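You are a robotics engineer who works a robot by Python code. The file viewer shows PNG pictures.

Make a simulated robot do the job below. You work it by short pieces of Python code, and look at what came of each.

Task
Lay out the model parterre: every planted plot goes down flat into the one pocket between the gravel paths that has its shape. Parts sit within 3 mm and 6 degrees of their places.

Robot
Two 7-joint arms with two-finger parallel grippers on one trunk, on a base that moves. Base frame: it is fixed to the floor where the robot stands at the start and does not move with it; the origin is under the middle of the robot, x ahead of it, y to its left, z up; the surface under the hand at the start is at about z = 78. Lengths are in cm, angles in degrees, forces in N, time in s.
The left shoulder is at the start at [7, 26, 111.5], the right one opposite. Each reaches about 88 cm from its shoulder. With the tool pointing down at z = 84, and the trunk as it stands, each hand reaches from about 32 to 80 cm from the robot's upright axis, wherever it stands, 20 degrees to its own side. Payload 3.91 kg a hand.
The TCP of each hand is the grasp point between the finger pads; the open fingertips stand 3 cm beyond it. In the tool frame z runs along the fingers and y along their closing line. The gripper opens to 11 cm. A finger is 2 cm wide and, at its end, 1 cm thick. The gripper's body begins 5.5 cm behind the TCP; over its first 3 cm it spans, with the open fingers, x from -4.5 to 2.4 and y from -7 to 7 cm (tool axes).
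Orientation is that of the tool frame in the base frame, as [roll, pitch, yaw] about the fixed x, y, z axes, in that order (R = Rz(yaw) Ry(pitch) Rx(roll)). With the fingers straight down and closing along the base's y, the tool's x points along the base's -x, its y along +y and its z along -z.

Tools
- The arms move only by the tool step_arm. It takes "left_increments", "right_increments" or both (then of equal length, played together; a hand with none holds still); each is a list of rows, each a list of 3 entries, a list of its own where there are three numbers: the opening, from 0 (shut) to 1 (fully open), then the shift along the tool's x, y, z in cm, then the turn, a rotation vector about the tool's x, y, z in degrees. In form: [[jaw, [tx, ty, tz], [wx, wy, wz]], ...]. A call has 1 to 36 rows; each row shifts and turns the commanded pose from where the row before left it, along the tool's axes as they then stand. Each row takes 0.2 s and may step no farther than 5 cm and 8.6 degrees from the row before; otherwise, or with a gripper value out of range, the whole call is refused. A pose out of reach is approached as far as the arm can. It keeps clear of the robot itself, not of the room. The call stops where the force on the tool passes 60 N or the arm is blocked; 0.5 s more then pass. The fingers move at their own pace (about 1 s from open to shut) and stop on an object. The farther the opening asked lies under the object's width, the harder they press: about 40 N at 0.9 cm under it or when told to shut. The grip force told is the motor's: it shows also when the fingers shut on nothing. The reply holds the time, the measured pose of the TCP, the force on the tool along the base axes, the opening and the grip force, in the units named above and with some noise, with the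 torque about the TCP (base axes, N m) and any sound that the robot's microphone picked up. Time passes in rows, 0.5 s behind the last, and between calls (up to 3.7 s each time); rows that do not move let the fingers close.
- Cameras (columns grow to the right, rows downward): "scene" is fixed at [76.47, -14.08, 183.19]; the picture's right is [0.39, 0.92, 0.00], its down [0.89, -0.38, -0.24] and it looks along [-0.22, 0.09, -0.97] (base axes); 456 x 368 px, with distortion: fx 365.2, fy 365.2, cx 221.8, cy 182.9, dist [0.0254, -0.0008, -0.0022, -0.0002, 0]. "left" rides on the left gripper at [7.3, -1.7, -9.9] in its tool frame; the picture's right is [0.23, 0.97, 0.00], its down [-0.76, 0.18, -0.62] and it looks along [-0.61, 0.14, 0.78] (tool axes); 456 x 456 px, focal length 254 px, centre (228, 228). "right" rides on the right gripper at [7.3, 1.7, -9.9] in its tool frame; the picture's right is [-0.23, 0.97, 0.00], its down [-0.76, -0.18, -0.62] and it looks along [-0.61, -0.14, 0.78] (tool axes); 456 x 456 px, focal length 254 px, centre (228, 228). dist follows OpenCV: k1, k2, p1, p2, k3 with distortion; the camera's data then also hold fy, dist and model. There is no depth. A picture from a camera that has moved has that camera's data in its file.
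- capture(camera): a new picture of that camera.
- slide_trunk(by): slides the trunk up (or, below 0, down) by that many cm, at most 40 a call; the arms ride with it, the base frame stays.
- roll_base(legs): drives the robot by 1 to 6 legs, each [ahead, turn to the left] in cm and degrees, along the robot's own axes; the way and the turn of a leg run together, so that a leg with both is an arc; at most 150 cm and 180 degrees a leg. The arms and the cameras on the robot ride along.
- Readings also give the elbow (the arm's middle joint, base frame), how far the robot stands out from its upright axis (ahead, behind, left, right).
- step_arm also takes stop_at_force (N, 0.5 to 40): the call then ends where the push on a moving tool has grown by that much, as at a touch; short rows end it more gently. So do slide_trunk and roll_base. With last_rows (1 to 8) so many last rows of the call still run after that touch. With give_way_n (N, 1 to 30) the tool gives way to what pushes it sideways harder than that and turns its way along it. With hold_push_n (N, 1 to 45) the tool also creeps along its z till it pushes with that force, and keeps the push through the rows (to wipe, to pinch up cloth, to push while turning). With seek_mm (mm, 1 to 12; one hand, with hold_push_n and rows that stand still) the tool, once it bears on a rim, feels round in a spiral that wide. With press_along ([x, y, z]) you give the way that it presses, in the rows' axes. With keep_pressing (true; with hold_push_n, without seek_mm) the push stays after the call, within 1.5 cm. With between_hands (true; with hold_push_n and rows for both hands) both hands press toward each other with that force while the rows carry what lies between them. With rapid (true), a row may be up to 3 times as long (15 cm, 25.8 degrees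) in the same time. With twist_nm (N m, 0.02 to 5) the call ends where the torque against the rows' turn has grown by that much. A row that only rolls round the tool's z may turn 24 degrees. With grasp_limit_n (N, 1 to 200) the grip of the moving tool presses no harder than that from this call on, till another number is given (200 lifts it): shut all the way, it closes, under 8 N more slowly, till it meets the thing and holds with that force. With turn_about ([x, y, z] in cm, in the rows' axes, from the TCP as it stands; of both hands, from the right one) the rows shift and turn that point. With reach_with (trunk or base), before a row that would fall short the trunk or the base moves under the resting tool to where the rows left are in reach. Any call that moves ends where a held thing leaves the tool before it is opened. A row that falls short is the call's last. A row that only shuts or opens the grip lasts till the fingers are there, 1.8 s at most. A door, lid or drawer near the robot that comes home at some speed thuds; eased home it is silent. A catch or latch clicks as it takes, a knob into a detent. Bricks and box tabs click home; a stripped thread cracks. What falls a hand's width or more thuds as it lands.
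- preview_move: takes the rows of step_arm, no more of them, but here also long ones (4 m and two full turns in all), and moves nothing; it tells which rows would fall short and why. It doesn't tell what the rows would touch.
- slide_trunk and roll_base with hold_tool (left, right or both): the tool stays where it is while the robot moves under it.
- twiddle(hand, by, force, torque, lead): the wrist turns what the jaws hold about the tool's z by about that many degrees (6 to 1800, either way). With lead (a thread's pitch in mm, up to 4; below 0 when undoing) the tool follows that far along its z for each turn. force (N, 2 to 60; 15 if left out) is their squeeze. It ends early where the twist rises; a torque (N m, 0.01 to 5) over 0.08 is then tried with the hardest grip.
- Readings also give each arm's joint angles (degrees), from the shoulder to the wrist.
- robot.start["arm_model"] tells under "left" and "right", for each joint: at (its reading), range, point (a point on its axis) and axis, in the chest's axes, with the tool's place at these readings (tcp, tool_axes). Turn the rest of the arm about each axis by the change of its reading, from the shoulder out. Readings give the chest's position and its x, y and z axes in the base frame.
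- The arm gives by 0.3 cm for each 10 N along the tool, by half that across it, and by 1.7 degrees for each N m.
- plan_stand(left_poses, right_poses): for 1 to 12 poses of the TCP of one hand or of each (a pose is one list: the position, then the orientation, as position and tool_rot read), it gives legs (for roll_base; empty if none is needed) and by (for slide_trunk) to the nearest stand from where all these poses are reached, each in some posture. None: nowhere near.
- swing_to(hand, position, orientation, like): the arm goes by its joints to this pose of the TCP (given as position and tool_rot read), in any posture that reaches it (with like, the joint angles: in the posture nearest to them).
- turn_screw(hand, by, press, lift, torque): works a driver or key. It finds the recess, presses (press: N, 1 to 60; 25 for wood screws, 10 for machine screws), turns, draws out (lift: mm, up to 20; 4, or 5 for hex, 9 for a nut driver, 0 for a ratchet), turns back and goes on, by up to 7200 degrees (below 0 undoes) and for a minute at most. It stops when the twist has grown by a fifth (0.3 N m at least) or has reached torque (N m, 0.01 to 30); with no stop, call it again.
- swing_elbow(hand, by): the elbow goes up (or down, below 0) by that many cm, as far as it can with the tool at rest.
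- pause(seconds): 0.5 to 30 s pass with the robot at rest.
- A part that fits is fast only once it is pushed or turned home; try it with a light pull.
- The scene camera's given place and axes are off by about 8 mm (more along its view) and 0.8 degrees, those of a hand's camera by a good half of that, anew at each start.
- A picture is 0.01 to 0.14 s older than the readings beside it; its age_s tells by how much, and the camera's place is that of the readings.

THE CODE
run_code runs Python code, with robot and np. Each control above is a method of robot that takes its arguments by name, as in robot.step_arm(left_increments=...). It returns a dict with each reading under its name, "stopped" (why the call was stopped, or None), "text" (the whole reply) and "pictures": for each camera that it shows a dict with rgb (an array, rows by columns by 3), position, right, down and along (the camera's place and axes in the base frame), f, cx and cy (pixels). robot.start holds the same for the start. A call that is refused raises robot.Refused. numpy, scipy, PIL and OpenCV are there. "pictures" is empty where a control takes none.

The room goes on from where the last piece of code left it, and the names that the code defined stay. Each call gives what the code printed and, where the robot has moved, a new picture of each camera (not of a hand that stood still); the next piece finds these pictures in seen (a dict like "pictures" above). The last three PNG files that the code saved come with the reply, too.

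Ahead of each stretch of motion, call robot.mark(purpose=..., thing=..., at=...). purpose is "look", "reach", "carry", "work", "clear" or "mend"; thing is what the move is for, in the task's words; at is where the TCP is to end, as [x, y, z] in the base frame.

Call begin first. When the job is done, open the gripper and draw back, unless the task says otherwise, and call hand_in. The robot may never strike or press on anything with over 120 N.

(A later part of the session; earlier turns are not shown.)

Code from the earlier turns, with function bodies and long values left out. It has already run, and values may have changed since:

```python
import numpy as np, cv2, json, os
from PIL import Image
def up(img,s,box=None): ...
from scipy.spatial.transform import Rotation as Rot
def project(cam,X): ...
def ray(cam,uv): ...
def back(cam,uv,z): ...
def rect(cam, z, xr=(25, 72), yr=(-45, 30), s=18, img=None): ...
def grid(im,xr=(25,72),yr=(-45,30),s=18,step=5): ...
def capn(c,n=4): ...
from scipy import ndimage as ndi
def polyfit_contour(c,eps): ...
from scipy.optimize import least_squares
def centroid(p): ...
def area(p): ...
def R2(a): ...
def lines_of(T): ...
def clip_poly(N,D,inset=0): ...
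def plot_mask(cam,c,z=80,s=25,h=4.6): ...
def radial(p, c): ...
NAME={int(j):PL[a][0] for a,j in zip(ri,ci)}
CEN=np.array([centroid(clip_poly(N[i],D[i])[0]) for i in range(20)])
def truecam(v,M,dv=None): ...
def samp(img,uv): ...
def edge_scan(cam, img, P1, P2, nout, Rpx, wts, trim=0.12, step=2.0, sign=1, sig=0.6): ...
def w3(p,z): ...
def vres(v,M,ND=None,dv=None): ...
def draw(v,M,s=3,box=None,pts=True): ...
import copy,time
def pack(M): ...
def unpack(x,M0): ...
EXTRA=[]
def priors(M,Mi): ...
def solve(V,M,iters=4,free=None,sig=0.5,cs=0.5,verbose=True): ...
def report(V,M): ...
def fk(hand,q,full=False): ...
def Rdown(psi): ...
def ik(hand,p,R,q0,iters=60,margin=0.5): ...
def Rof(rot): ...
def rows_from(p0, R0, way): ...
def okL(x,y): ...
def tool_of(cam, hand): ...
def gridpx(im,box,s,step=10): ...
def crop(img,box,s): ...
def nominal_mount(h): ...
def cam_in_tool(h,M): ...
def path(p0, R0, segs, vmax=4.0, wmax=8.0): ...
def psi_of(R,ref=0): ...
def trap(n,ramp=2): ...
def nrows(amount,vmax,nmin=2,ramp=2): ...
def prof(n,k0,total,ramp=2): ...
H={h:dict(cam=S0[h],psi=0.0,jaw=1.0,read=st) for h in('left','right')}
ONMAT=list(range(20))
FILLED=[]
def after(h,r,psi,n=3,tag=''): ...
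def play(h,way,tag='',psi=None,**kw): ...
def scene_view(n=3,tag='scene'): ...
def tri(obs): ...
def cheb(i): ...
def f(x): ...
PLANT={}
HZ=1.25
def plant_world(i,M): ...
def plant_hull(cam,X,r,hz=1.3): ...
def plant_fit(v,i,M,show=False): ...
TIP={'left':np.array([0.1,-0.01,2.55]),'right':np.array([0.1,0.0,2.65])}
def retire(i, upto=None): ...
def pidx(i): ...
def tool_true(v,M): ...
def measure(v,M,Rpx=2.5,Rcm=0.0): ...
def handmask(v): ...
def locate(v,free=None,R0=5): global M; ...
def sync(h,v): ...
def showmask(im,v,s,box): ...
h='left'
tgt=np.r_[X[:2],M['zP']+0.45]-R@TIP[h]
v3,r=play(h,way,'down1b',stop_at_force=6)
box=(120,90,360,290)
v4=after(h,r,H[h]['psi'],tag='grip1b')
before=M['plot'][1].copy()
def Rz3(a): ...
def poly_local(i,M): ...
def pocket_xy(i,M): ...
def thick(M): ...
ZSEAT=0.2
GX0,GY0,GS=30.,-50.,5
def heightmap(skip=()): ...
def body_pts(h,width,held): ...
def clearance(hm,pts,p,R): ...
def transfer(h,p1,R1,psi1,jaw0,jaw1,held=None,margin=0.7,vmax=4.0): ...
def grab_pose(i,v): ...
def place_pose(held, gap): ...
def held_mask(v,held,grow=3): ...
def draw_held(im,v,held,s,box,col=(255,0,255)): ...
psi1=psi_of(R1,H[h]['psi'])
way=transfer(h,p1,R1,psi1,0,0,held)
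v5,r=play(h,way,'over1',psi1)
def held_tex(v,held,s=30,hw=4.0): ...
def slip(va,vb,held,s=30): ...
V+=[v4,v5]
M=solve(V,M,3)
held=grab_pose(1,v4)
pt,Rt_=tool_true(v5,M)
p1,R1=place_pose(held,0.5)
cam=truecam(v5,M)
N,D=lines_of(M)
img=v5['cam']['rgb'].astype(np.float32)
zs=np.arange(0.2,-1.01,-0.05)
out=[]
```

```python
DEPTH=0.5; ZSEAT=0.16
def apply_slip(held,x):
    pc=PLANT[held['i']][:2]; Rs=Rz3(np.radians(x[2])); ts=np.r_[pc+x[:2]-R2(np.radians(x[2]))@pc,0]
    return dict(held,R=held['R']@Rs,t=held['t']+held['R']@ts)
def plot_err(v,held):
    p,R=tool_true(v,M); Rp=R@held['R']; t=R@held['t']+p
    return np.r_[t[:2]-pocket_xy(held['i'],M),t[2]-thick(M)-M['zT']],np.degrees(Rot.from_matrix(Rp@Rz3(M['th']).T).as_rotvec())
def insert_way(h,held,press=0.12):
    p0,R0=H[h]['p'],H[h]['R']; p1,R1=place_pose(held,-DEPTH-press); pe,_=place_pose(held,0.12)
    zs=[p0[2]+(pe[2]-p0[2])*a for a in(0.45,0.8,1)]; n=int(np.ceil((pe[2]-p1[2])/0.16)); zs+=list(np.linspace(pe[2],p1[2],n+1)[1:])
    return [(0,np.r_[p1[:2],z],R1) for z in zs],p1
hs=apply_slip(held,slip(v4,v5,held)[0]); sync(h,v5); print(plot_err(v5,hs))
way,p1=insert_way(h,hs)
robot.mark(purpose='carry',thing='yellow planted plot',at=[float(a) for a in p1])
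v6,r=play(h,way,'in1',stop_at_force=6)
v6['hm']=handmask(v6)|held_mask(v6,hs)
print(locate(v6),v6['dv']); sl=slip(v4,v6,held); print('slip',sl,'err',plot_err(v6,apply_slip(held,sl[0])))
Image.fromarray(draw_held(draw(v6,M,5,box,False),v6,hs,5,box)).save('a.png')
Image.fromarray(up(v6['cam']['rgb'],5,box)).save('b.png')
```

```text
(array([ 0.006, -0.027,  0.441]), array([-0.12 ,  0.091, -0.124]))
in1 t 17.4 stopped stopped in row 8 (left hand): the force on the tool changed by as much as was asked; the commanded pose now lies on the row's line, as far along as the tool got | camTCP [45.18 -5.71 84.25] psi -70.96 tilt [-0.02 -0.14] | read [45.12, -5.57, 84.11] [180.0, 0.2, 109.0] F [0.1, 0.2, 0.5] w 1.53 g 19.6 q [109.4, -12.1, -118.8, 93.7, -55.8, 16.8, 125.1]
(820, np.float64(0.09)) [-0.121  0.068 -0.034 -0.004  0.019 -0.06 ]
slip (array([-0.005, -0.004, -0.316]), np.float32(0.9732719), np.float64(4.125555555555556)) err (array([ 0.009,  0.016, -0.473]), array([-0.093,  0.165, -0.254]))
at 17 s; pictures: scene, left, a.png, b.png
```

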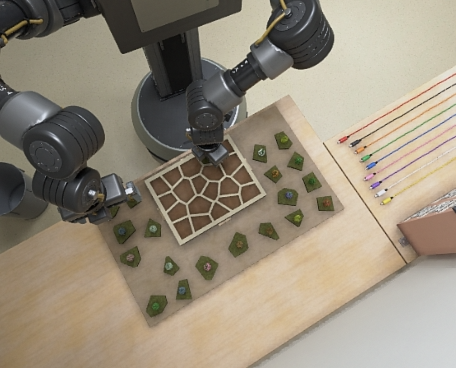

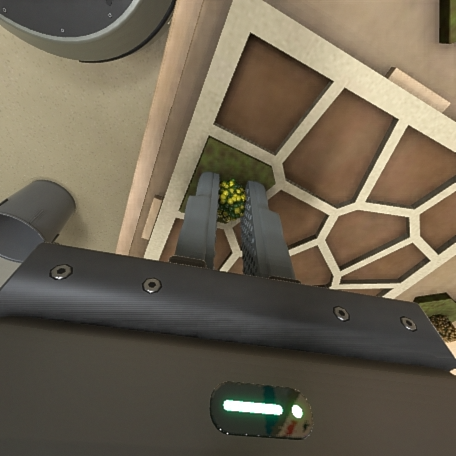

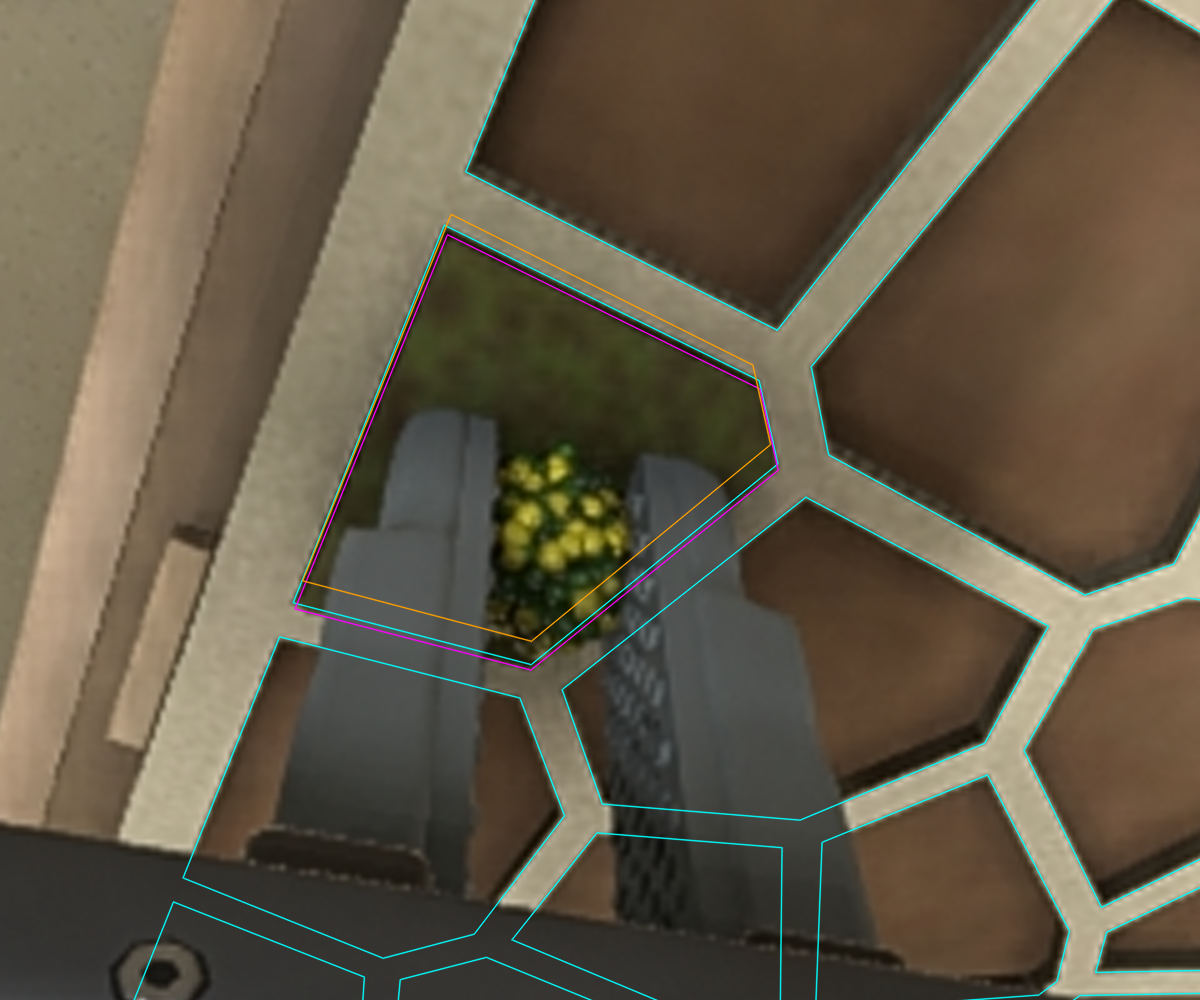

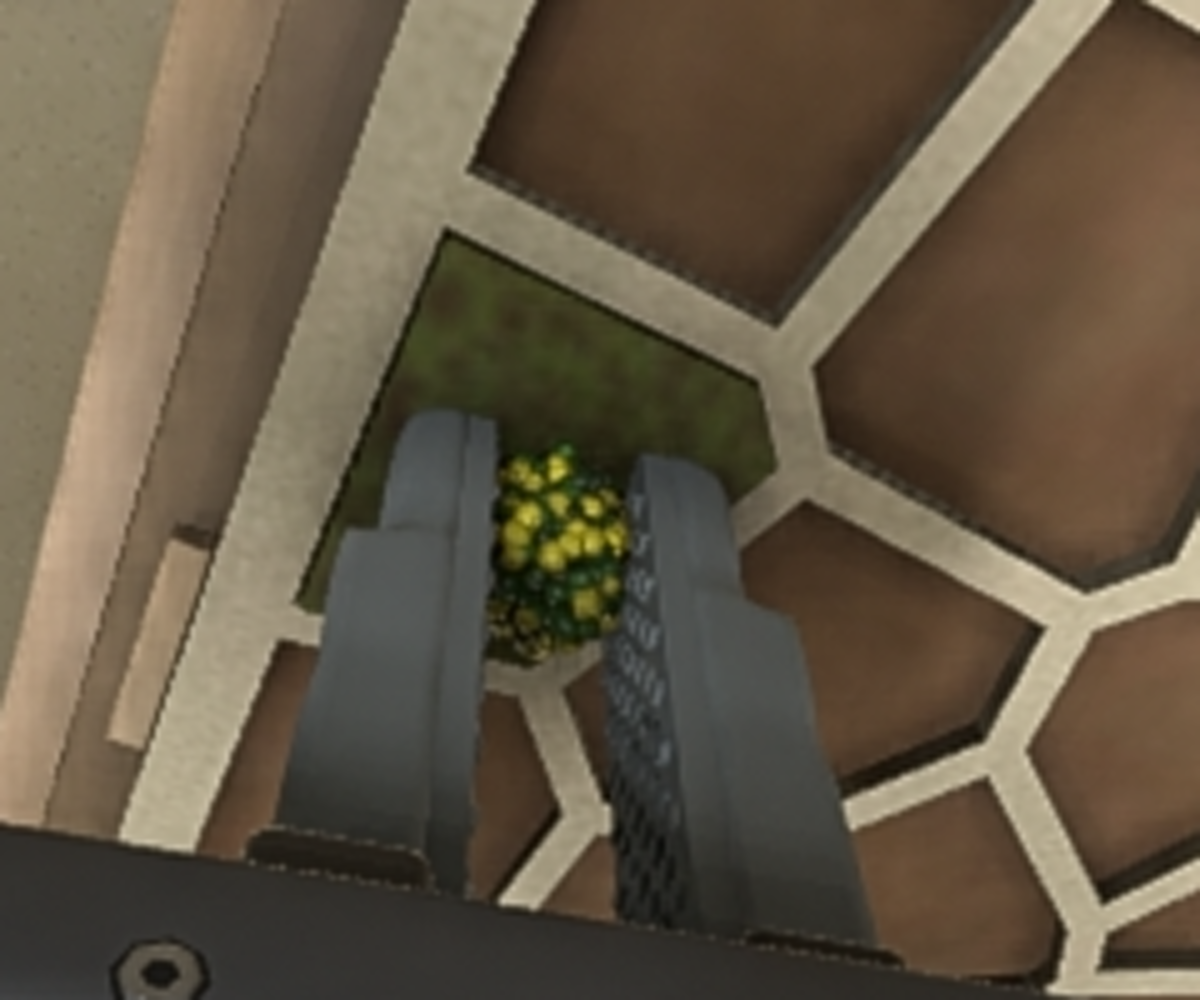

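```python
bd=np.array([(30,-9),(38,-11.6),(42,-12.5),(46,-12.5),(50,-11.6),(54,-10.8),(58,-8.1),(62,-5.5),(66,-0.2),(70,12),(71,24),(70,36),(66,50),(55,62),(36,55),(30,47),(34,38),(36,26),(34,14),(30,6)],np.float32)
def margin(h,xy,b):
    l=R2(np.radians(b[2])).T@(xy-np.array(b[:2]))
    if h=='right': l=l*[1,-1]
    return cv2.pointPolygonTest(bd,(float(l[0]),float(l[1])),True)
def leg(b,d,a):
    t=np.radians(a); dx,dy=(d,0) if abs(t)<1e-6 else (d*np.sin(t)/t,d*(1-np.cos(t))/t)
    return (*(np.array(b[:2])+R2(np.radians(b[2]))@[dx,dy]),b[2]+a)
PW=lambda i: plant_world(i,M)[:2]
PKW=lambda i: pocket_xy(i,M)+R2(M['th'])@PLANT[i][:2]
Ls=[0,8,11,12,13,15,16,17]; Rs=[3,4,5,6,7,9,10,14,18,19]
res=[]
for d in np.arange(0,10,1.):
    for a in np.arange(-30,-5,1.):
        b=leg((0,0,0),d,a); res.append((min([margin('left',PW(i),b) for i in Ls]+[margin('left',PKW(i),b) for i in Ls+[2]]),d,a))
res.sort(reverse=True); print(res[:6]); bL=leg((0,0,0),*res[0][1:])
res=[]
for d in np.arange(0,12,1.):
    for a in np.arange(10,40,1.):
        b=leg(bL,d,a); res.append((min([margin('right',PW(i),b) for i in Rs]+[margin('right',PKW(i),b) for i in Rs]),d,a,np.round(b,1)))
res.sort(key=lambda r:-r[0]); print(res[:6])
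```

```text
[(3.395277980992574, np.float64(1.0), np.float64(-20.0)), (3.381367281193264, np.float64(0.0), np.float64(-23.0)), (3.3269886441011924, np.float64(0.0), np.float64(-22.0)), (3.3166045758822533, np.float64(1.0), np.float64(-21.0)), (3.1957683977759834, np.float64(2.0), np.float64(-19.0)), (2.9956191223749973, np.float64(3.0), np.float64(-17.0))]
[(2.3954358674820373, np.float64(8.0), np.float64(22.0), array([ 8.8, -1.4,  2. ])), (2.3072146488381096, np.float64(10.0), np.float64(17.0), array([10.7, -2.2, -3. ])), (2.3057841089806552, np.float64(7.0), np.float64(24.0), array([ 7.9, -1.1,  4. ])), (2.301592407164859, np.float64(11.0), np.float64(15.0), array([11.7, -2.5, -5. ])), (2.2673735877882324, np.float64(11.0), np.float64(14.0), array([11.7, -2.6, -6. ])), (2.2141578463654614, np.float64(9.0), np.float64(19.0), array([ 9.8, -1.8, -1. ]))]
at 17 s; pictures: none, as the robot has not moved
```

```python
_measure0=measure
def measure(v,M,Rpx=2.5,Rcm=0.0):
    r=_measure0(v,M,Rpx,Rcm)
    if v['name']=='scene' or not v['filled']: return r
    cam=truecam(v,M); img=v['cam']['rgb'].astype(np.float32); N,D=lines_of(M); Rt=R2(M['th']); rows=[]
    pm=handmask(v).astype(np.uint8)
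    for i in v['filled']:
        X=np.r_[pocket_xy(i,M)+Rt@PLANT[i][:2],M['zT']+ZSEAT+HZ]
        if (X-cam['position'])@cam['along']>3: cv2.fillConvexPoly(pm,np.round(plant_hull(cam,X,1.35,1.6)).astype(np.int32),1)
    for i in v['filled']:
        p,ed=clip_poly(N[i],D[i]); pw=p@Rt.T+M['c']
        for k,j in enumerate(ed):
            n=Rt@N[i,j]; P1=w3(pw[k],M['zT'])
            if (cam['position'][:2]-pw[k])@n<-0.05*(cam['position'][2]-M['zT']): continue
            e=edge_scan(cam,img,P1,w3(pw[(k+1)%len(p)],M['zT']),w3(n,0),min(14,max(Rpx,Rcm*cam['f']/np.linalg.norm(P1-cam['position']))),[0.2,0.3,0.5])
            if e is None: continue
            ci_,co=e['cin'],e['cout']
            ok=(e['g']>0.1*co[:,1])&(co[:,1]>70)&(co[:,0]>1.04*co[:,2])&(co[:,1]>0.9*co[:,0])&(co[:,2]>0.66*co[:,1])&(ci_[:,2]<0.45*co[:,2])
            for q in np.where(ok)[0]: rows.append((0,i,j,*e['uv'][q],e['sc'][q]))
    r=np.concatenate([r,np.array(rows).reshape(-1,6)])
    if len(r): r=r[pm[np.round(r[:,4]).astype(int),np.round(r[:,3]).astype(int)]==0]
    v['m']=r; v['rays']=np.c_[(r[:,3]-228)/v['cam']['f'],(r[:,4]-228)/v['cam']['f'],np.ones(len(r))]
    return r
def slip2(va,ha,vb,hb,s=30,x0=(0,0,0)):
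    A,ma,X,Y=held_tex(va,ha); B,mb,_,_=held_tex(vb,hb); m=ndi.binary_erosion(ma&mb,iterations=2)
    pc=PLANT[ha['i']][:2]; P_=np.stack([X[m],Y[m]],1)[::2]; a=A[m][::2]
    if len(a)<100: return np.zeros(3),0.,0.
    def f(x):
        Q=(P_-pc)@R2(np.radians(x[2])).T+pc+x[:2]
        b=ndi.map_coordinates(B,[(Q[:,1]+4)*s,(Q[:,0]+4)*s],order=1); return b/b.std()-a/a.std()
    r=least_squares(f,x0,x_scale=[0.05,0.05,1],jac='3-point')
    if np.mean(r.fun**2)/2>0.25:
        c=[(np.mean(f(np.array([a_,b_,c_]))**2),a_,b_,c_) for a_ in np.arange(-.4,.41,.1) for b_ in np.arange(-.4,.41,.1) for c_ in(-8,-4,0,4,8)]
        r2=least_squares(f,min(c)[1:],x_scale=[0.05,0.05,1],jac='3-point')
        if r2.cost<r.cost: r=r2
    return r.x,float(1-np.mean(r.fun**2)/2),float(m.sum()/s/s)
class Halt(Exception): pass
TILES=[]
BOX=(130,95,340,265)
def tile(im,txt):
    im=cv2.resize(im,(525,425),interpolation=cv2.INTER_AREA).copy(); cv2.putText(im,txt,(5,18),0,0.6,(255,255,255),2); TILES.append(im)
def flush():
    t=TILES[-6:]
    if t:
        while len(t)%3 and len(t)>3: t.append(t[0]*0)
        Image.fromarray(np.vstack([np.hstack(t[k:k+3]) for k in range(0,len(t),3)])).save('steps.png')
    TILES.clear()
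def thing(i): return {'goldA':'gold','goldB':'second gold','blueA':'blue','blueB':'second blue','mintA':'mint','mintB':'second mint','pinkA':'dusky pink','pinkB':'pink','brownA':'brown','brownB':'second brown','limeA':'lime','limeB':'second lime','dkgreenA':'dark green','dkgreenB':'second dark green'}.get(NAME[i],NAME[i])+' planted plot'
fl=lambda p:[round(float(a),2) for a in p]
def check_reach(h,way):
    t=robot.preview_move(**{h+'_increments':rows_from(H[h]['p'],H[h]['R'],way)})['text']
    if 'every row' not in t: raise Halt(t)
def draw_seated(im,v,s,box):
    cam=truecam(v,M); im=im.copy()
    for i in v['filled']:
        p=poly_local(i,M)[0]@R2(M['th']).T+pocket_xy(i,M); P_=np.c_[p,np.full(len(p),M['zT']+ZSEAT)]
        if ((P_-cam['position'])@cam['along']).min()<3: continue
        u=(project(cam,P_)-box[:2]+0.5)*s-0.5
        for q in u: cv2.circle(im,tuple(np.round(q).astype(int)),2,(255,0,255),-1)
    return im
def clear(h,i,rise=2.9):
    p0,R0=H[h]['p'],H[h]['R']
    way=[(0.29,p0,R0)]+[(0.29,p0+[0,0,rise*a],R0) for a in trap(4,1.5)]
    robot.mark(purpose='clear',thing=thing(i),at=fl(way[-1][1])); FILLED.append(i)
    v,r=play(h,way,'clear%d'%i); print('   fit',locate(v)); sync(h,v); V.append(v)
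    tile(draw_seated(up(v['cam']['rgb'],4,BOX),v,4,np.array(BOX)),'let go %d'%i); return v
def plot_seen(v,i):
    k=(v['m'][:,0]>0)&(v['m'][:,1]==i); r=vres(v,M)[k]
    return int(k.sum()),round(float(np.median(np.abs(r))),2) if k.any() else 9
def hover(h,i,psi,z=3.7):
    global M
    R=Rdown(psi); p1=np.r_[PW(i),M['zP']+z]-R@TIP[h]
    way=transfer(h,p1,R,psi,H[h]['jaw'],0.34); check_reach(h,way)
    robot.mark(purpose='reach',thing=thing(i),at=fl(p1-[0,0,z-0.45]))
    v,r=play(h,way,'hover%d'%i,psi); see_hover(h,i,v); return v
def see_hover(h,i,v):
    global M
    old=M['plot'][i].copy(); f0=locate(v,None,6); f1=locate(v,[pidx(i)],3); sync(h,v); n,e=plot_seen(v,i); pf=plant_fit(v,i,M)
    print('   fit',f0,f1,'dv',v['dv'],'plot',n,e,'moved',M['plot'][i,:2]-old[:2],round(np.degrees(M['plot'][i,2]-old[2]),2),'plant',pf[0],'was',PLANT[i])
    if n>=35 and e<0.3 and np.linalg.norm(pf[0][:2]-PLANT[i][:2])<0.6: PLANT[i]=pf[0]; ok=True
    else: ok=False
    im=draw(v,M,4,BOX); cv2.polylines(im,[np.round((plant_hull(truecam(v,M),plant_world(i,M),1.0,1.25)-BOX[:2]+0.5)*4-0.5).astype(np.int32)],True,(255,255,255),1); tile(im,'hover %d'%i)
    if not ok or np.linalg.norm(M['plot'][i,:2]-old[:2])>0.3: raise Halt('plot not where expected')
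    V.append(v)
def down(h,i):
    pa,Ra=H[h]['p'],H[h]['R']; R=Rdown(H[h]['psi']); p1=np.r_[PW(i),M['zP']+0.45]-R@TIP[h]
    way=[(0.34,np.r_[p1[:2],pa[2]+a*(p1-pa)[2]],R) for a in trap(5,1.2)]
    v,r=play(h,way,'down%d'%i,stop_at_force=6); f0=locate(v); sync(h,v); n,e=plot_seen(v,i)
    pl=H[h]['R'].T@(plant_world(i,M)-H[h]['p'])-TIP[h]; print('   fit',f0,'plot',n,e,'plant from tips',pl)
    if r['stopped'] or n<15 or e>0.4 or np.abs(pl[:2]).max()>0.3:
        tile(draw(v,M,4,BOX),'down %d'%i); raise Halt('descent')
    V.append(v); return v
def grip(h,i,vd):
    r=robot.step_arm(**{h+'_increments':[[0,[0,0,0],[0,0,0]]]},grasp_limit_n=20); H[h]['jaw']=0
    v=after(h,r,H[h]['psi'],tag='grip%d'%i); ONMAT.remove(i); v['onmat']=list(ONMAT)
    if not 1.0<v['width']<2.4: tile(draw(v,M,4,BOX),'grip'); raise Halt('grip width')
    locate(v); V.append(v); held=in_hand(h,i,vd,v); sync(h,v); return held
def in_hand(h,i,vd,v):
    x,cc,ar=slip2(vd,grab_pose(i,vd),v,grab_pose(i,v))
    M2=copy.deepcopy(M); q=M['plot'][i]; pc=PLANT[i][:2]
    q1=np.r_[q[:2]+R2(q[2])@(pc+x[:2]-R2(np.radians(x[2]))@pc),q[2]+np.radians(x[2])]; M2['plot'][i]=q1
    u={k:v[k] for k in v if k not in('m','rays')}; u['onmat']=v['onmat']+[i]; sg=np.array([0.01,0.01,np.radians(0.25)])*(1 if cc>0.75 else 20)
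    EXTRA.append(lambda m:(m['plot'][i]-q1)/sg)
    try:
        for R_ in(3,2): measure(u,M2,R_); M2=solve([u],M2,2,free=[pidx(i)],cs=0.4,sig=0.3,verbose=False)
    finally: EXTRA.pop()
    q2=M2['plot'][i]; k=(u['m'][:,0]>0)&(u['m'][:,1]==i)
    print('   closing moved it by',x,'corr %.2f area %.1f'%(cc,ar),'| edges add',q2[:2]-q1[:2],round(np.degrees(q2[2]-q1[2]),2),'n',k.sum(),'res %.2f'%np.median(np.abs(vres(u,M2)[k])))
    p,R=tool_true(u,M2); held=dict(i=i,R=R.T@Rz3(q2[2]),t=R.T@(np.r_[q2[:2],M['zP']]-p),view=v)
    tile(draw_held(up(v['cam']['rgb'],4,BOX),v,held,4,np.array(BOX)),'held %d'%i); return held
def carry(h,held,turn_ref,gap=0.5):
    i=held['i']; p1,R1=place_pose(held,gap); psi1=psi_of(R1,turn_ref)
    way=transfer(h,p1,R1,psi1,0,0,held); check_reach(h,way+[(0,p1-[0,0,1.2],R1)])
    robot.mark(purpose='carry',thing=thing(i),at=fl(p1-[0,0,gap+DEPTH]))
    v,r=play(h,way,'over%d'%i,psi1); return see_over(h,held,v,r)
def see_over(h,held,v,r=None):
    i=held['i']; v['hm']=handmask(v)|held_mask(v,held,5); f0=locate(v); sync(h,v)
    x,cc,ar=slip2(held['view'],held,v,held); hs=apply_slip(held,x); e=plot_err(v,hs)
    print('   fit',f0,'dv',v['dv'],'slip',x,'corr %.2f'%cc,'err',*e)
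    tile(draw_held(draw(v,M,4,BOX),v,hs,4,np.array(BOX)),'over %d'%i)
    if (r and r['stopped']) or f0[0]<120 or f0[1]>0.3 or cc<0.7 or np.abs(x[:2]).max()>0.1 or np.abs(e[0][:2]).max()>0.4: raise Halt('over the pocket')
    V.append(v); return hs
def insert(h,held,hs):
    i=held['i']; way,p1=insert_way(h,hs)
    v,r=play(h,way,'in%d'%i,stop_at_force=6); v['hm']=handmask(v)|held_mask(v,hs,4); f0=locate(v); sync(h,v)
    x,cc,ar=slip2(held['view'],held,v,held); h2=apply_slip(held,x); e=plot_err(v,h2)
    print('   fit',f0,'slip',x,'corr %.2f'%cc,'err',*e)
    tile(up(v['cam']['rgb'],4,BOX),'in %d'%i)
    if e[0][2]>-0.38 or np.abs(e[0][:2]).max()>0.1 or cc<0.7: raise Halt('not seated')
    return v
sync('left',v6)
try:
    clear('left',1); vh=hover('left',2,-60)
except Halt as e: print('HALT',e)
flush()
```

```text
clear1 t 19.4 stopped None | camTCP [45.14 -5.65 87.25] psi -70.96 tilt [-0.04 -0.19] | read [45.11, -5.66, 87.18] [180.0, 0.2, 109.1] F [0.0, -0.3, 0.3] w 3.14 g 0.1 q [112.4, -11.2, -116.3, 94.6, -57.5, 19.5, 125.4]
   fit (983, np.float64(0.093))
hover2 t 21.7 stopped None | camTCP [64.05 10.46 86.1 ] psi -59.66 tilt [0.16 0.31] | read [64.22, 10.46, 86.23] [179.7, -0.1, 120.3] F [0.4, -0.2, 0.7] w 3.75 g 0.1 q [105.7, -0.4, -129.6, 61.4, -61.1, 31.9, 94.9]
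   fit (772, np.float64(0.151)) (771, np.float64(0.15)) dv [-0.009 -0.028  0.127 -0.093  0.071 -0.06 ] plot 93 0.09 moved [ 0.006 -0.008] -0.41 plant [ 0.477 -0.017  1.17 ] was [0.308 0.06  1.05 ]
at 22 s; pictures: scene, left, steps.png
```

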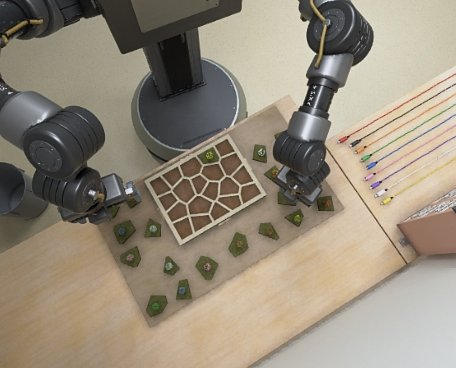

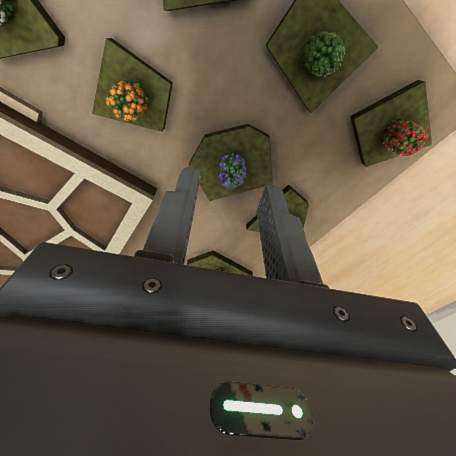

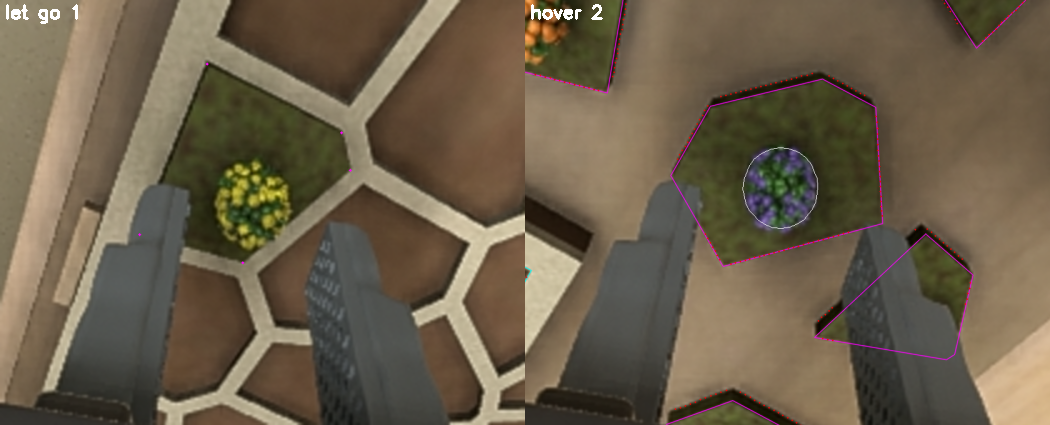

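```python
def refit(iters=2,verbose=False):
    global M
    t=time.time(); M=solve(V,M,iters,verbose=verbose)
    if not verbose: print('refit %.0fs cl %.3f w %.3f th %.3f zT-zP %.3f thick %.3f'%(time.time()-t,M['cl'],M['w'],np.degrees(M['th']),M['zT']-M['zP'],thick(M)))
h='left'
try:
    refit(); sync(h,vh)
    vd=down(h,2); held=grip(h,2,vd)
    p0,R0=H[h]['p'],H[h]['R']
    robot.mark(purpose='carry',thing=thing(2),at=fl(place_pose(held,-DEPTH)[0]))
    v,r=play(h,[(0,p0+[0,0,5.8*a],R0) for a in trap(5,1.5)],'lift2'); v['hm']=handmask(v)|held_mask(v,held,5)
    print(locate(v),v['dv'],slip2(held['view'],held,v,held))
    r=robot.roll_base(legs=[[1.0,-20.0]]); print(r['text'])
    v=after(h,r,H[h]['psi']-20,tag='turned'); v['hm']=handmask(v)|held_mask(v,held,5); v['sigdv']=np.array([.5,.5,.1,.1,.1,.5])
    print(locate(v,None,8),v['dv'],slip2(held['view'],held,v,held)); sync(h,v)
    Image.fromarray(draw(v,M,3,(0,0,456,320))).save('a.png')
except Halt as e: print('HALT',e)
flush()
```

```text
refit 2s cl 0.045 w 0.300 th 7.885 zT-zP 1.160 thick 0.662
down2 t 23.5 stopped None | camTCP [64.1  10.85 82.77] psi -59.63 tilt [-0.04 -0.14] | read [64.33, 11.01, 82.75] [-179.9, 0.2, 120.3] F [0.6, 0.1, 0.1] w 3.75 g 0.1 q [101.2, 0.2, -128.1, 59.3, -61.3, 28.5, 93.0]
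   fit (573, np.float64(0.14)) plot 68 0.1 plant from tips [-0.048 -0.122 -0.863]
grip2 t 25.3 stopped None | camTCP [64.05 10.85 82.81] psi -59.66 tilt [-0.01 -0.1 ] | read [64.28, 11.01, 82.79] [-179.9, 0.2, 120.3] F [0.2, 0.4, 0.1] w 1.56 g 19.6 q [101.3, 0.3, -128.0, 59.5, -61.4, 28.4, 93.0]
   closing moved it by [-0.053 -0.141 -0.217] corr 0.94 area 3.5 | edges add [-0.   -0.01] 0.17 n 69 res 0.07
lift2 t 26.7 stopped None | camTCP [64.18 10.8  88.69] psi -59.64 tilt [-0.12 -0.08] | read [64.23, 10.87, 88.54] [-179.9, 0.2, 120.3] F [0.3, 0.3, 0.2] w 1.56 g 19.3 q [106.9, 0.7, -126.1, 60.6, -65.8, 32.0, 91.7]
(769, np.float64(0.106)) [-0.119  0.05  -0.043 -0.037 -0.06  -0.064] (array([ 0.002,  0.001, -0.042]), 0.9909347891807556, 3.9144444444444444)
time_s: 28.9
left_position: [65.08, -11.81, 88.48]
left_tool_rot: [-179.9, 0.2, 100.2]
left_wrist_force: [-0.5, 0.0, -0.7]
left_torque: [0.0, 0.01, 0.0]
left_width: 1.56
left_grasp_force: 19.5
left_joint angles: [106.9, 0.8, -126.0, 60.8, -65.8, 31.8, 91.7]
left_elbow: [50.44, 7.3, 120.57]
right_position: [42.19, -48.18, 109.61]
right_tool_rot: [180.0, 0.0, 159.9]
right_wrist_force: [-0.4, 0.0, -0.4]
right_torque: [0.02, 0.0, -0.01]
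right_width: 10.98
right_grasp_force: 0.2
right_joint angles: [135.0, 27.8, -125.8, 84.3, -83.8, 39.6, 136.0]
right_elbow: [17.79, -50.24, 134.65]
trunk travel left (down, up): [-62.4, 31.6]
robot x, y, heading: [0.96, -0.39, -20.1]
stands out: [70.3, 28.4, 33.1, 49.8]
chest position: [0.92, -0.17, 111.32]
chest axes: [[0.9394, -0.3429, -0.0003], [0.3429, 0.9394, -0.0003], [0.0004, 0.0002, 1.0]]
turned t 28.9 stopped None | camTCP [ 65.03 -11.95  88.59] psi -79.77 tilt [-0.05 -0.22] | read [65.08, -11.81, 88.48] [-179.9, 0.2, 100.2] F [-0.5, 0.0, -0.7] w 1.56 g 19.5 q [106.9, 0.8, -126.0, 60.8, -65.8, 31.8, 91.7]
(1159, np.float64(0.121)) [-0.171  0.055  0.076  0.144  0.017  0.018] (array([ 0.001, -0.001,  0.021]), 0.9771706461906433, 3.9144444444444444)
at 29 s; pictures: scene, right, left, a.png, steps.png
```

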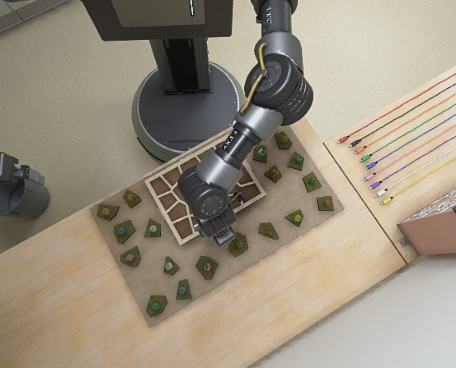

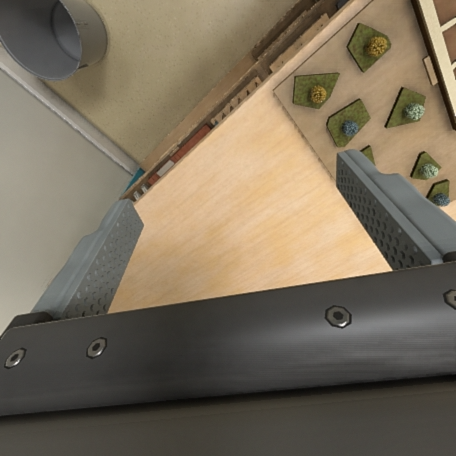

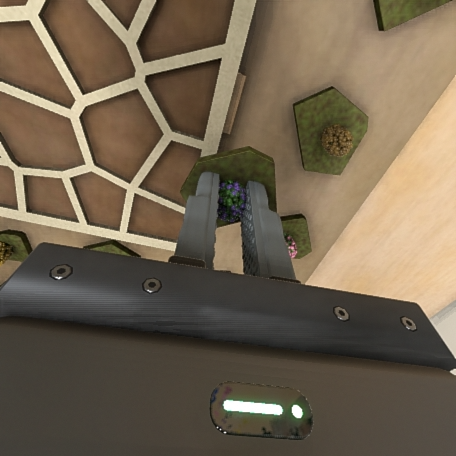

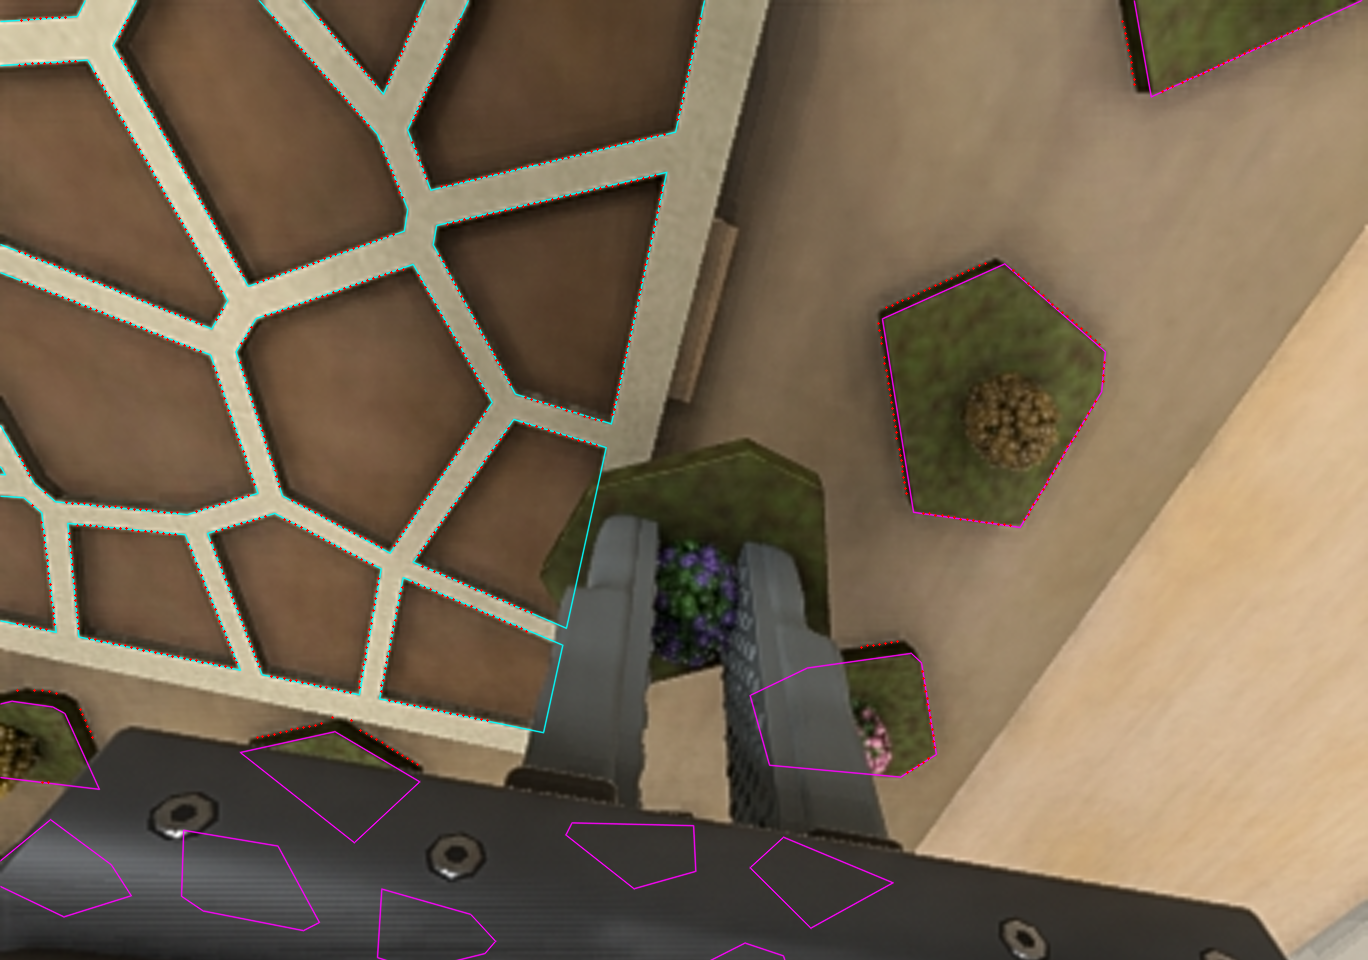

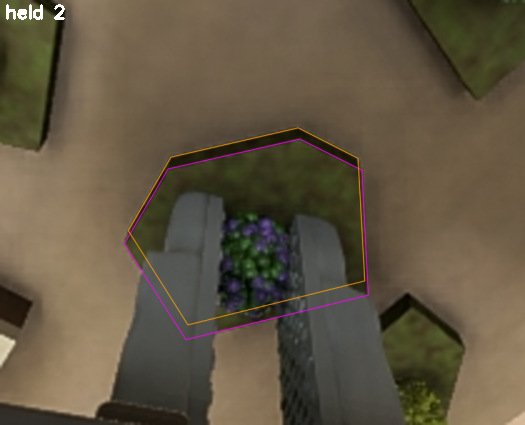

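```python
try:
    v.pop('sigdv'); V.append(v)
    hs=carry(h,held,-203); vi=insert(h,held,hs); clear(h,2)
except Halt as e: print('HALT',e)
flush()
```

```text
over2 t 32.8 stopped None | camTCP [ 46.17 -11.89  85.32] psi -202.55 tilt [-0.02  0.06] | read [46.39, -11.73, 85.2] [179.9, 0.1, -22.5] F [0.0, 0.0, -0.6] w 1.56 g 19.2 q [116.0, -0.3, -127.9, 106.7, -47.2, 15.2, 11.4]
   fit (1233, np.float64(0.136)) dv [ 0.039  0.208 -0.01   0.055  0.036 -0.05 ] slip [ 0.011  0.001 -0.193] corr 0.94 err [ 0.053 -0.015  0.632] [ 0.05  -0.042 -0.07 ]
in2 t 34.6 stopped None | camTCP [ 46.15 -11.79  84.02] psi -202.53 tilt [0.02 0.08] | read [46.17, -11.76, 84.26] [179.9, 0.1, -22.4] F [0.3, 0.7, 5.8] w 1.56 g 19.3 q [114.6, -0.5, -128.3, 106.5, -47.0, 13.9, 11.3]
   fit (1181, np.float64(0.132)) slip [ 0.011  0.003 -0.258] corr 0.94 err [-0.045  0.045 -0.439] [ 0.022 -0.036 -0.057]
clear2 t 36.6 stopped None | camTCP [ 46.2  -11.71  86.89] psi -202.56 tilt [-0.12  0.07] | read [46.39, -11.73, 86.72] [179.9, 0.1, -22.4] F [-0.8, 0.4, 0.5] w 3.16 g 0.0 q [117.5, 0.5, -126.6, 107.4, -48.2, 16.6, 11.5]
   fit (1292, np.float64(0.127))
at 37 s; pictures: scene, left, steps.png
```

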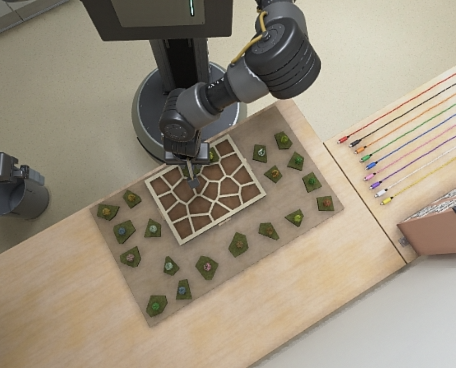

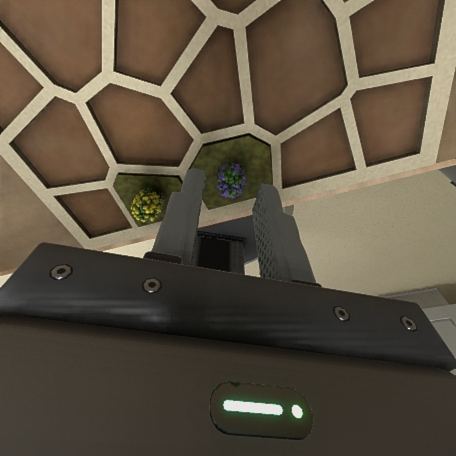

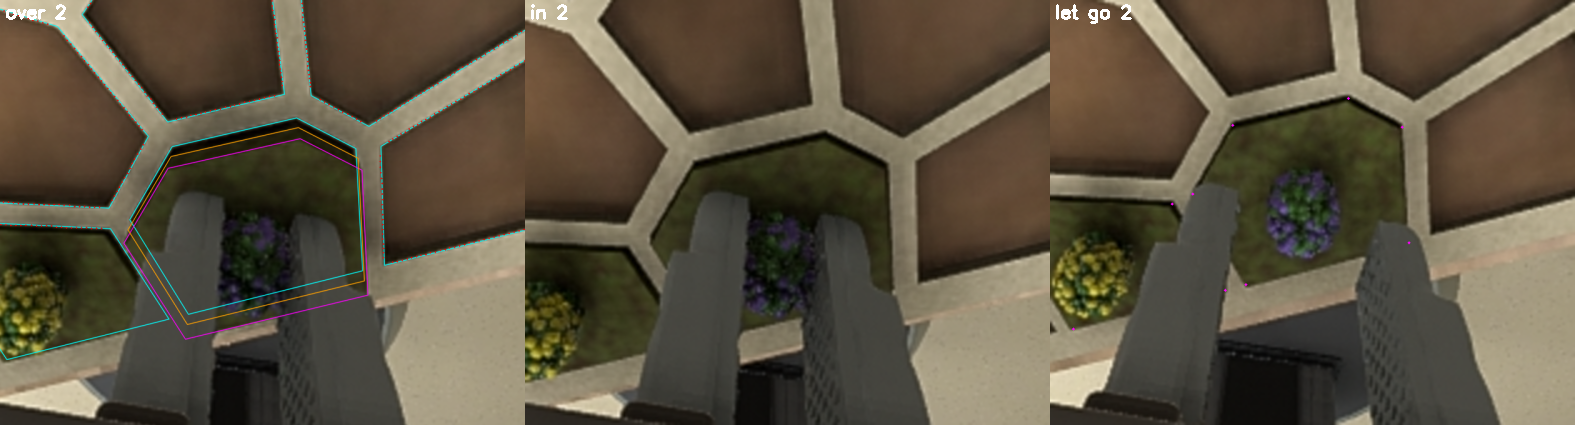

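```python
import inspect
def transfer(h,p1,R1,psi1,jaw0,jaw1,held=None,margin=0.7,vmax=4.0):
    p0,R0,psi0=H[h]['p'],H[h]['R'],H[h]['psi']; hm=heightmap(); pts=body_pts(h,min(jaw0,jaw1)*11 if held is None else 1.6,held)
    if held is None: pts=np.concatenate([pts,body_pts(h,max(jaw0,jaw1)*11,None)])
    T0=Rot.from_matrix(Rdown(psi0).T@R0).as_rotvec(); T1=Rot.from_matrix(Rdown(psi1).T@R1).as_rotvec()
    def Rat(a): return Rdown(psi0+a*(psi1-psi0))@Rot.from_rotvec(T0+a*(T1-T0)).as_matrix()
    dist=np.linalg.norm((p1-p0)[:2]); nh=max(nrows(dist,vmax),nrows(psi1-psi0,8.4),4)
    aa=np.linspace(0,1,61); need=np.array([-clearance(hm,pts,np.r_[(p0+a*(p1-p0))[:2],0],Rat(a)) for a in aa])
    zc=max(need.max()+margin+0.3,p0[2],p1[2]+(0.8 if held is not None else 0))
    best=None
    for k0 in range(0,6):
        for k1 in range(2 if held is not None else 0,6):
            n=k0+nh+k1
            if best is not None and n>=best[0]: continue
            nu=nrows(zc-p0[2],2.2,2,1); nd=nrows(zc-p1[2],1.5,3,2)
            if max(nu,nd)>n: continue
            a=prof(nh,k0,n); z=p0[2]+(zc-p0[2])*prof(nu,0,n,1)+(p1[2]-zc)*prof(nd,n-nd,n,2)
            af=np.interp(np.arange(0,n+.01,.25),np.arange(n+1),np.r_[0,a]); zf=np.interp(np.arange(0,n+.01,.25),np.arange(n+1),np.r_[p0[2],z])
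            mv=np.minimum(af,1-af)*(dist+abs(np.radians(psi1-psi0))*3.5)
            nd_=np.maximum(np.interp(af,aa,need),np.maximum(np.interp(af-.01,aa,need),np.interp(af+.01,aa,need)))
            if np.all((mv<0.02)|(zf-nd_>=np.minimum(margin,0.25+mv*0.6))): best=(n,a,z)
    if best is None: raise Halt('no clear path')
    n,a,z=best
    return [(jaw0 if a[k]<0.2 else jaw1,np.r_[(p0+a[k]*(p1-p0))[:2],z[k]],Rat(a[k])) for k in range(n)]
def need_turn(i): return (np.degrees(M['th']-M['plot'][i,2])+180)%360-180
def preview_all(h,i,psi,turn):
    a=np.r_[PW(i),82.8]; b=np.r_[PKW(i),84.0]; p0=H[h]['p']; s0=H[h]['psi']; up_=np.array([0,0,5.])
    way=[(0.3,p0+(a+up_-p0)*t,Rdown(s0+(psi-s0)*t)) for t in(.33,.66,1)]+[(0.3,a,Rdown(psi))]+[(0.3,a+up_+(b-a)*t,Rdown(psi+turn*t)) for t in(0,.25,.5,.75,1)]+[(0.3,b,Rdown(psi+turn))]
    return robot.preview_move(**{h+'_increments':rows_from(p0,H[h]['R'],way)})['text']
def do_plot(h,i,psi,turn):
    global vh,vd,held,hs,vi
    assert abs((turn-need_turn(i)+180)%360-180)<8
    t=preview_all(h,i,psi,turn)
    if 'every row' not in t: raise Halt(t)
    vh=hover(h,i,psi); refit(1); sync(h,vh)
    vd=down(h,i); held=grip(h,i,vd); hs=carry(h,held,psi+turn); vi=insert(h,held,hs); clear(h,i)
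vs=scene_view(); vs['wt']=0.5; measure(vs,M,2); V.append(vs)
vr=after('right',r,0-20,tag='right at stand L'); locate(vr); V.append(vr)
refit(3,True); sync('left',V[-3])
try: do_plot('left',8,-195,97)
except Halt as e: print('HALT',e)
flush()
```

```text
right at stand L t 28.9 stopped None | camTCP [ 42.2  -48.21 109.61] psi -20.17 tilt [-0.09  0.02] | read [42.19, -48.18, 109.61] [180.0, 0.0, 159.9] F [-0.4, 0.0, -0.4] w 10.98 g 0.2 q [135.0, 27.8, -125.8, 84.3, -83.8, 39.6, 136.0]
a 9.477±[0.014] b 12.877±[0.019] w 0.301±[0.002] c [ 52.886 -10.271]±[0.038 0.037] zT 80.959±[0.282] zP 79.798±[0.282] zM 79.14±[0.283] cl 0.049±[0.003] th 7.921680907059895
scene [-0.843 -0.773  1.141 -0.993  0.02  -0.262] ± [0.205 0.268 0.293 0.143 0.108 0.088] bias [-0.077  0.109]
left [-0.067  0.222 -0.648  0.238 -0.136 -0.302] ± [0.033 0.177 0.219 0.034 0.061 0.074] bias [-0.212  0.058]
right [-0.072 -0.216  0.68   0.064 -0.214  0.203] ± [0.092 0.189 0.228 0.1   0.103 0.108] bias [-0.234  0.055]
left down1b 288 mad 0.143 dv [ 0.031 -0.056  0.008 -0.009 -0.054  0.064]
left grip1b 373 mad 0.141 dv [ 0.03  -0.066  0.011 -0.016 -0.038  0.061]
left over1 862 mad 0.077 dv [ 0.111 -0.025  0.006 -0.044  0.006  0.023]
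left clear1 983 mad 0.081 dv [-0.095 -0.04  -0.083  0.02  -0.055 -0.002]
left hover2 771 mad 0.099 dv [-0.003  0.02   0.116 -0.109  0.06  -0.018]
left down2 573 mad 0.095 dv [ 0.024  0.017  0.024 -0.016  0.01  -0.018]
left grip2 516 mad 0.089 dv [ 0.027  0.01   0.031 -0.005 -0.002 -0.017]
left turned 1159 mad 0.092 dv [-0.124  0.038  0.065  0.11   0.021  0.045]
left over2 1233 mad 0.084 dv [ 0.046  0.038 -0.021  0.016  0.042 -0.057]
left clear2 1292 mad 0.078 dv [-0.033 -0.014 -0.048  0.029 -0.059 -0.006]
scene scene 762 mad 0.092 dv [-0. -0.  0. -0.  0. -0.]
right right at stand L 288 mad 0.178 dv [ 0.043  0.003  0.04  -0.005 -0.052  0.004]
hover8 t 39.0 stopped None | camTCP [48.21 16.41 86.13] psi -194.92 tilt [ 0.06 -0.02] | read [48.27, 16.68, 86.06] [179.9, 0.0, -15.0] F [-0.1, 0.4, 0.4] w 3.76 g 0.2 q [118.1, 47.6, -128.1, 135.1, -65.3, 1.9, -3.3]
   fit (451, np.float64(0.145)) (451, np.float64(0.122)) dv [-0.04  -0.034  0.    -0.052  0.091 -0.128] plot 100 0.08 moved [-0.025  0.013] -0.05 plant [-0.234  0.326  1.235] was [-0.213  0.256  1.05 ]
refit 1s cl 0.049 w 0.301 th 7.904 zT-zP 1.159 thick 0.662
down8 t 40.8 stopped None | camTCP [48.55 16.76 82.7 ] psi -195.04 tilt [-0.07  0.01] | read [48.63, 16.76, 82.64] [-180.0, 0.0, -15.0] F [-0.9, -0.4, 0.4] w 3.76 g 0.1 q [110.1, 48.6, -125.5, 132.5, -66.3, -3.4, -5.9]
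   fit (407, np.float64(0.128)) plot 79 0.11 plant from tips [-0.158  0.164 -0.891]
grip8 t 42.3 stopped None | camTCP [48.57 16.77 82.72] psi -195.05 tilt [-0.06  0.01] | read [48.65, 16.76, 82.65] [-180.0, 0.0, -15.0] F [0.0, -0.3, -0.1] w 1.55 g 18.9 q [110.1, 48.6, -125.5, 132.4, -66.3, -3.4, -6.0]
   closing moved it by [-0.163  0.057 -0.274] corr 0.85 area 3.3 | edges add [-0.03  -0.012] 0.51 n 56 res 0.12
over8 t 45.9 stopped None | camTCP [ 56.3  -19.75  85.05] psi -97.18 tilt [-0.2   0.33] | read [56.4, -19.74, 85.01] [-179.8, -0.3, 82.8] F [-0.1, -1.1, -0.4] w 1.55 g 18.2 q [101.5, -7.1, -115.8, 63.6, -70.4, 22.3, 84.8]
   fit (1192, np.float64(0.112)) dv [-0.114 -0.017 -0.033 -0.083 -0.021  0.029] slip [ 0.024 -0.004  0.709] corr 0.93 err [-0.091  0.019  0.479] [0.231 0.158 0.57 ]
in8 t 48.3 stopped stopped in row 8 (left hand): the force on the tool changed by as much as was asked; the commanded pose now lies on the row's line, as far along as the tool got | camTCP [ 56.37 -19.79  84.2 ] psi -97.64 tilt [ 0.08 -0.21] | read [56.37, -19.79, 84.14] [179.9, 0.4, 82.3] F [-0.4, 0.0, -0.3] w 1.55 g 18.7 q [100.6, -6.6, -115.8, 64.1, -69.4, 21.0, 84.5]
   fit (1210, np.float64(0.113)) slip [ 0.025 -0.003  0.712] corr 0.93 err [ 0.034  0.02  -0.401] [-0.357 -0.106  0.033]
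clear8 t 49.9 stopped None | camTCP [ 56.37 -19.68  86.97] psi -97.79 tilt [ 0.09 -0.37] | read [56.35, -19.64, 86.93] [179.9, 0.4, 82.3] F [-0.3, -0.2, -0.3] w 3.13 g 0.0 q [103.2, -6.1, -114.3, 64.9, -71.6, 22.6, 84.3]
   fit (1211, np.float64(0.11))
at 50 s; pictures: scene, left, steps.png
```

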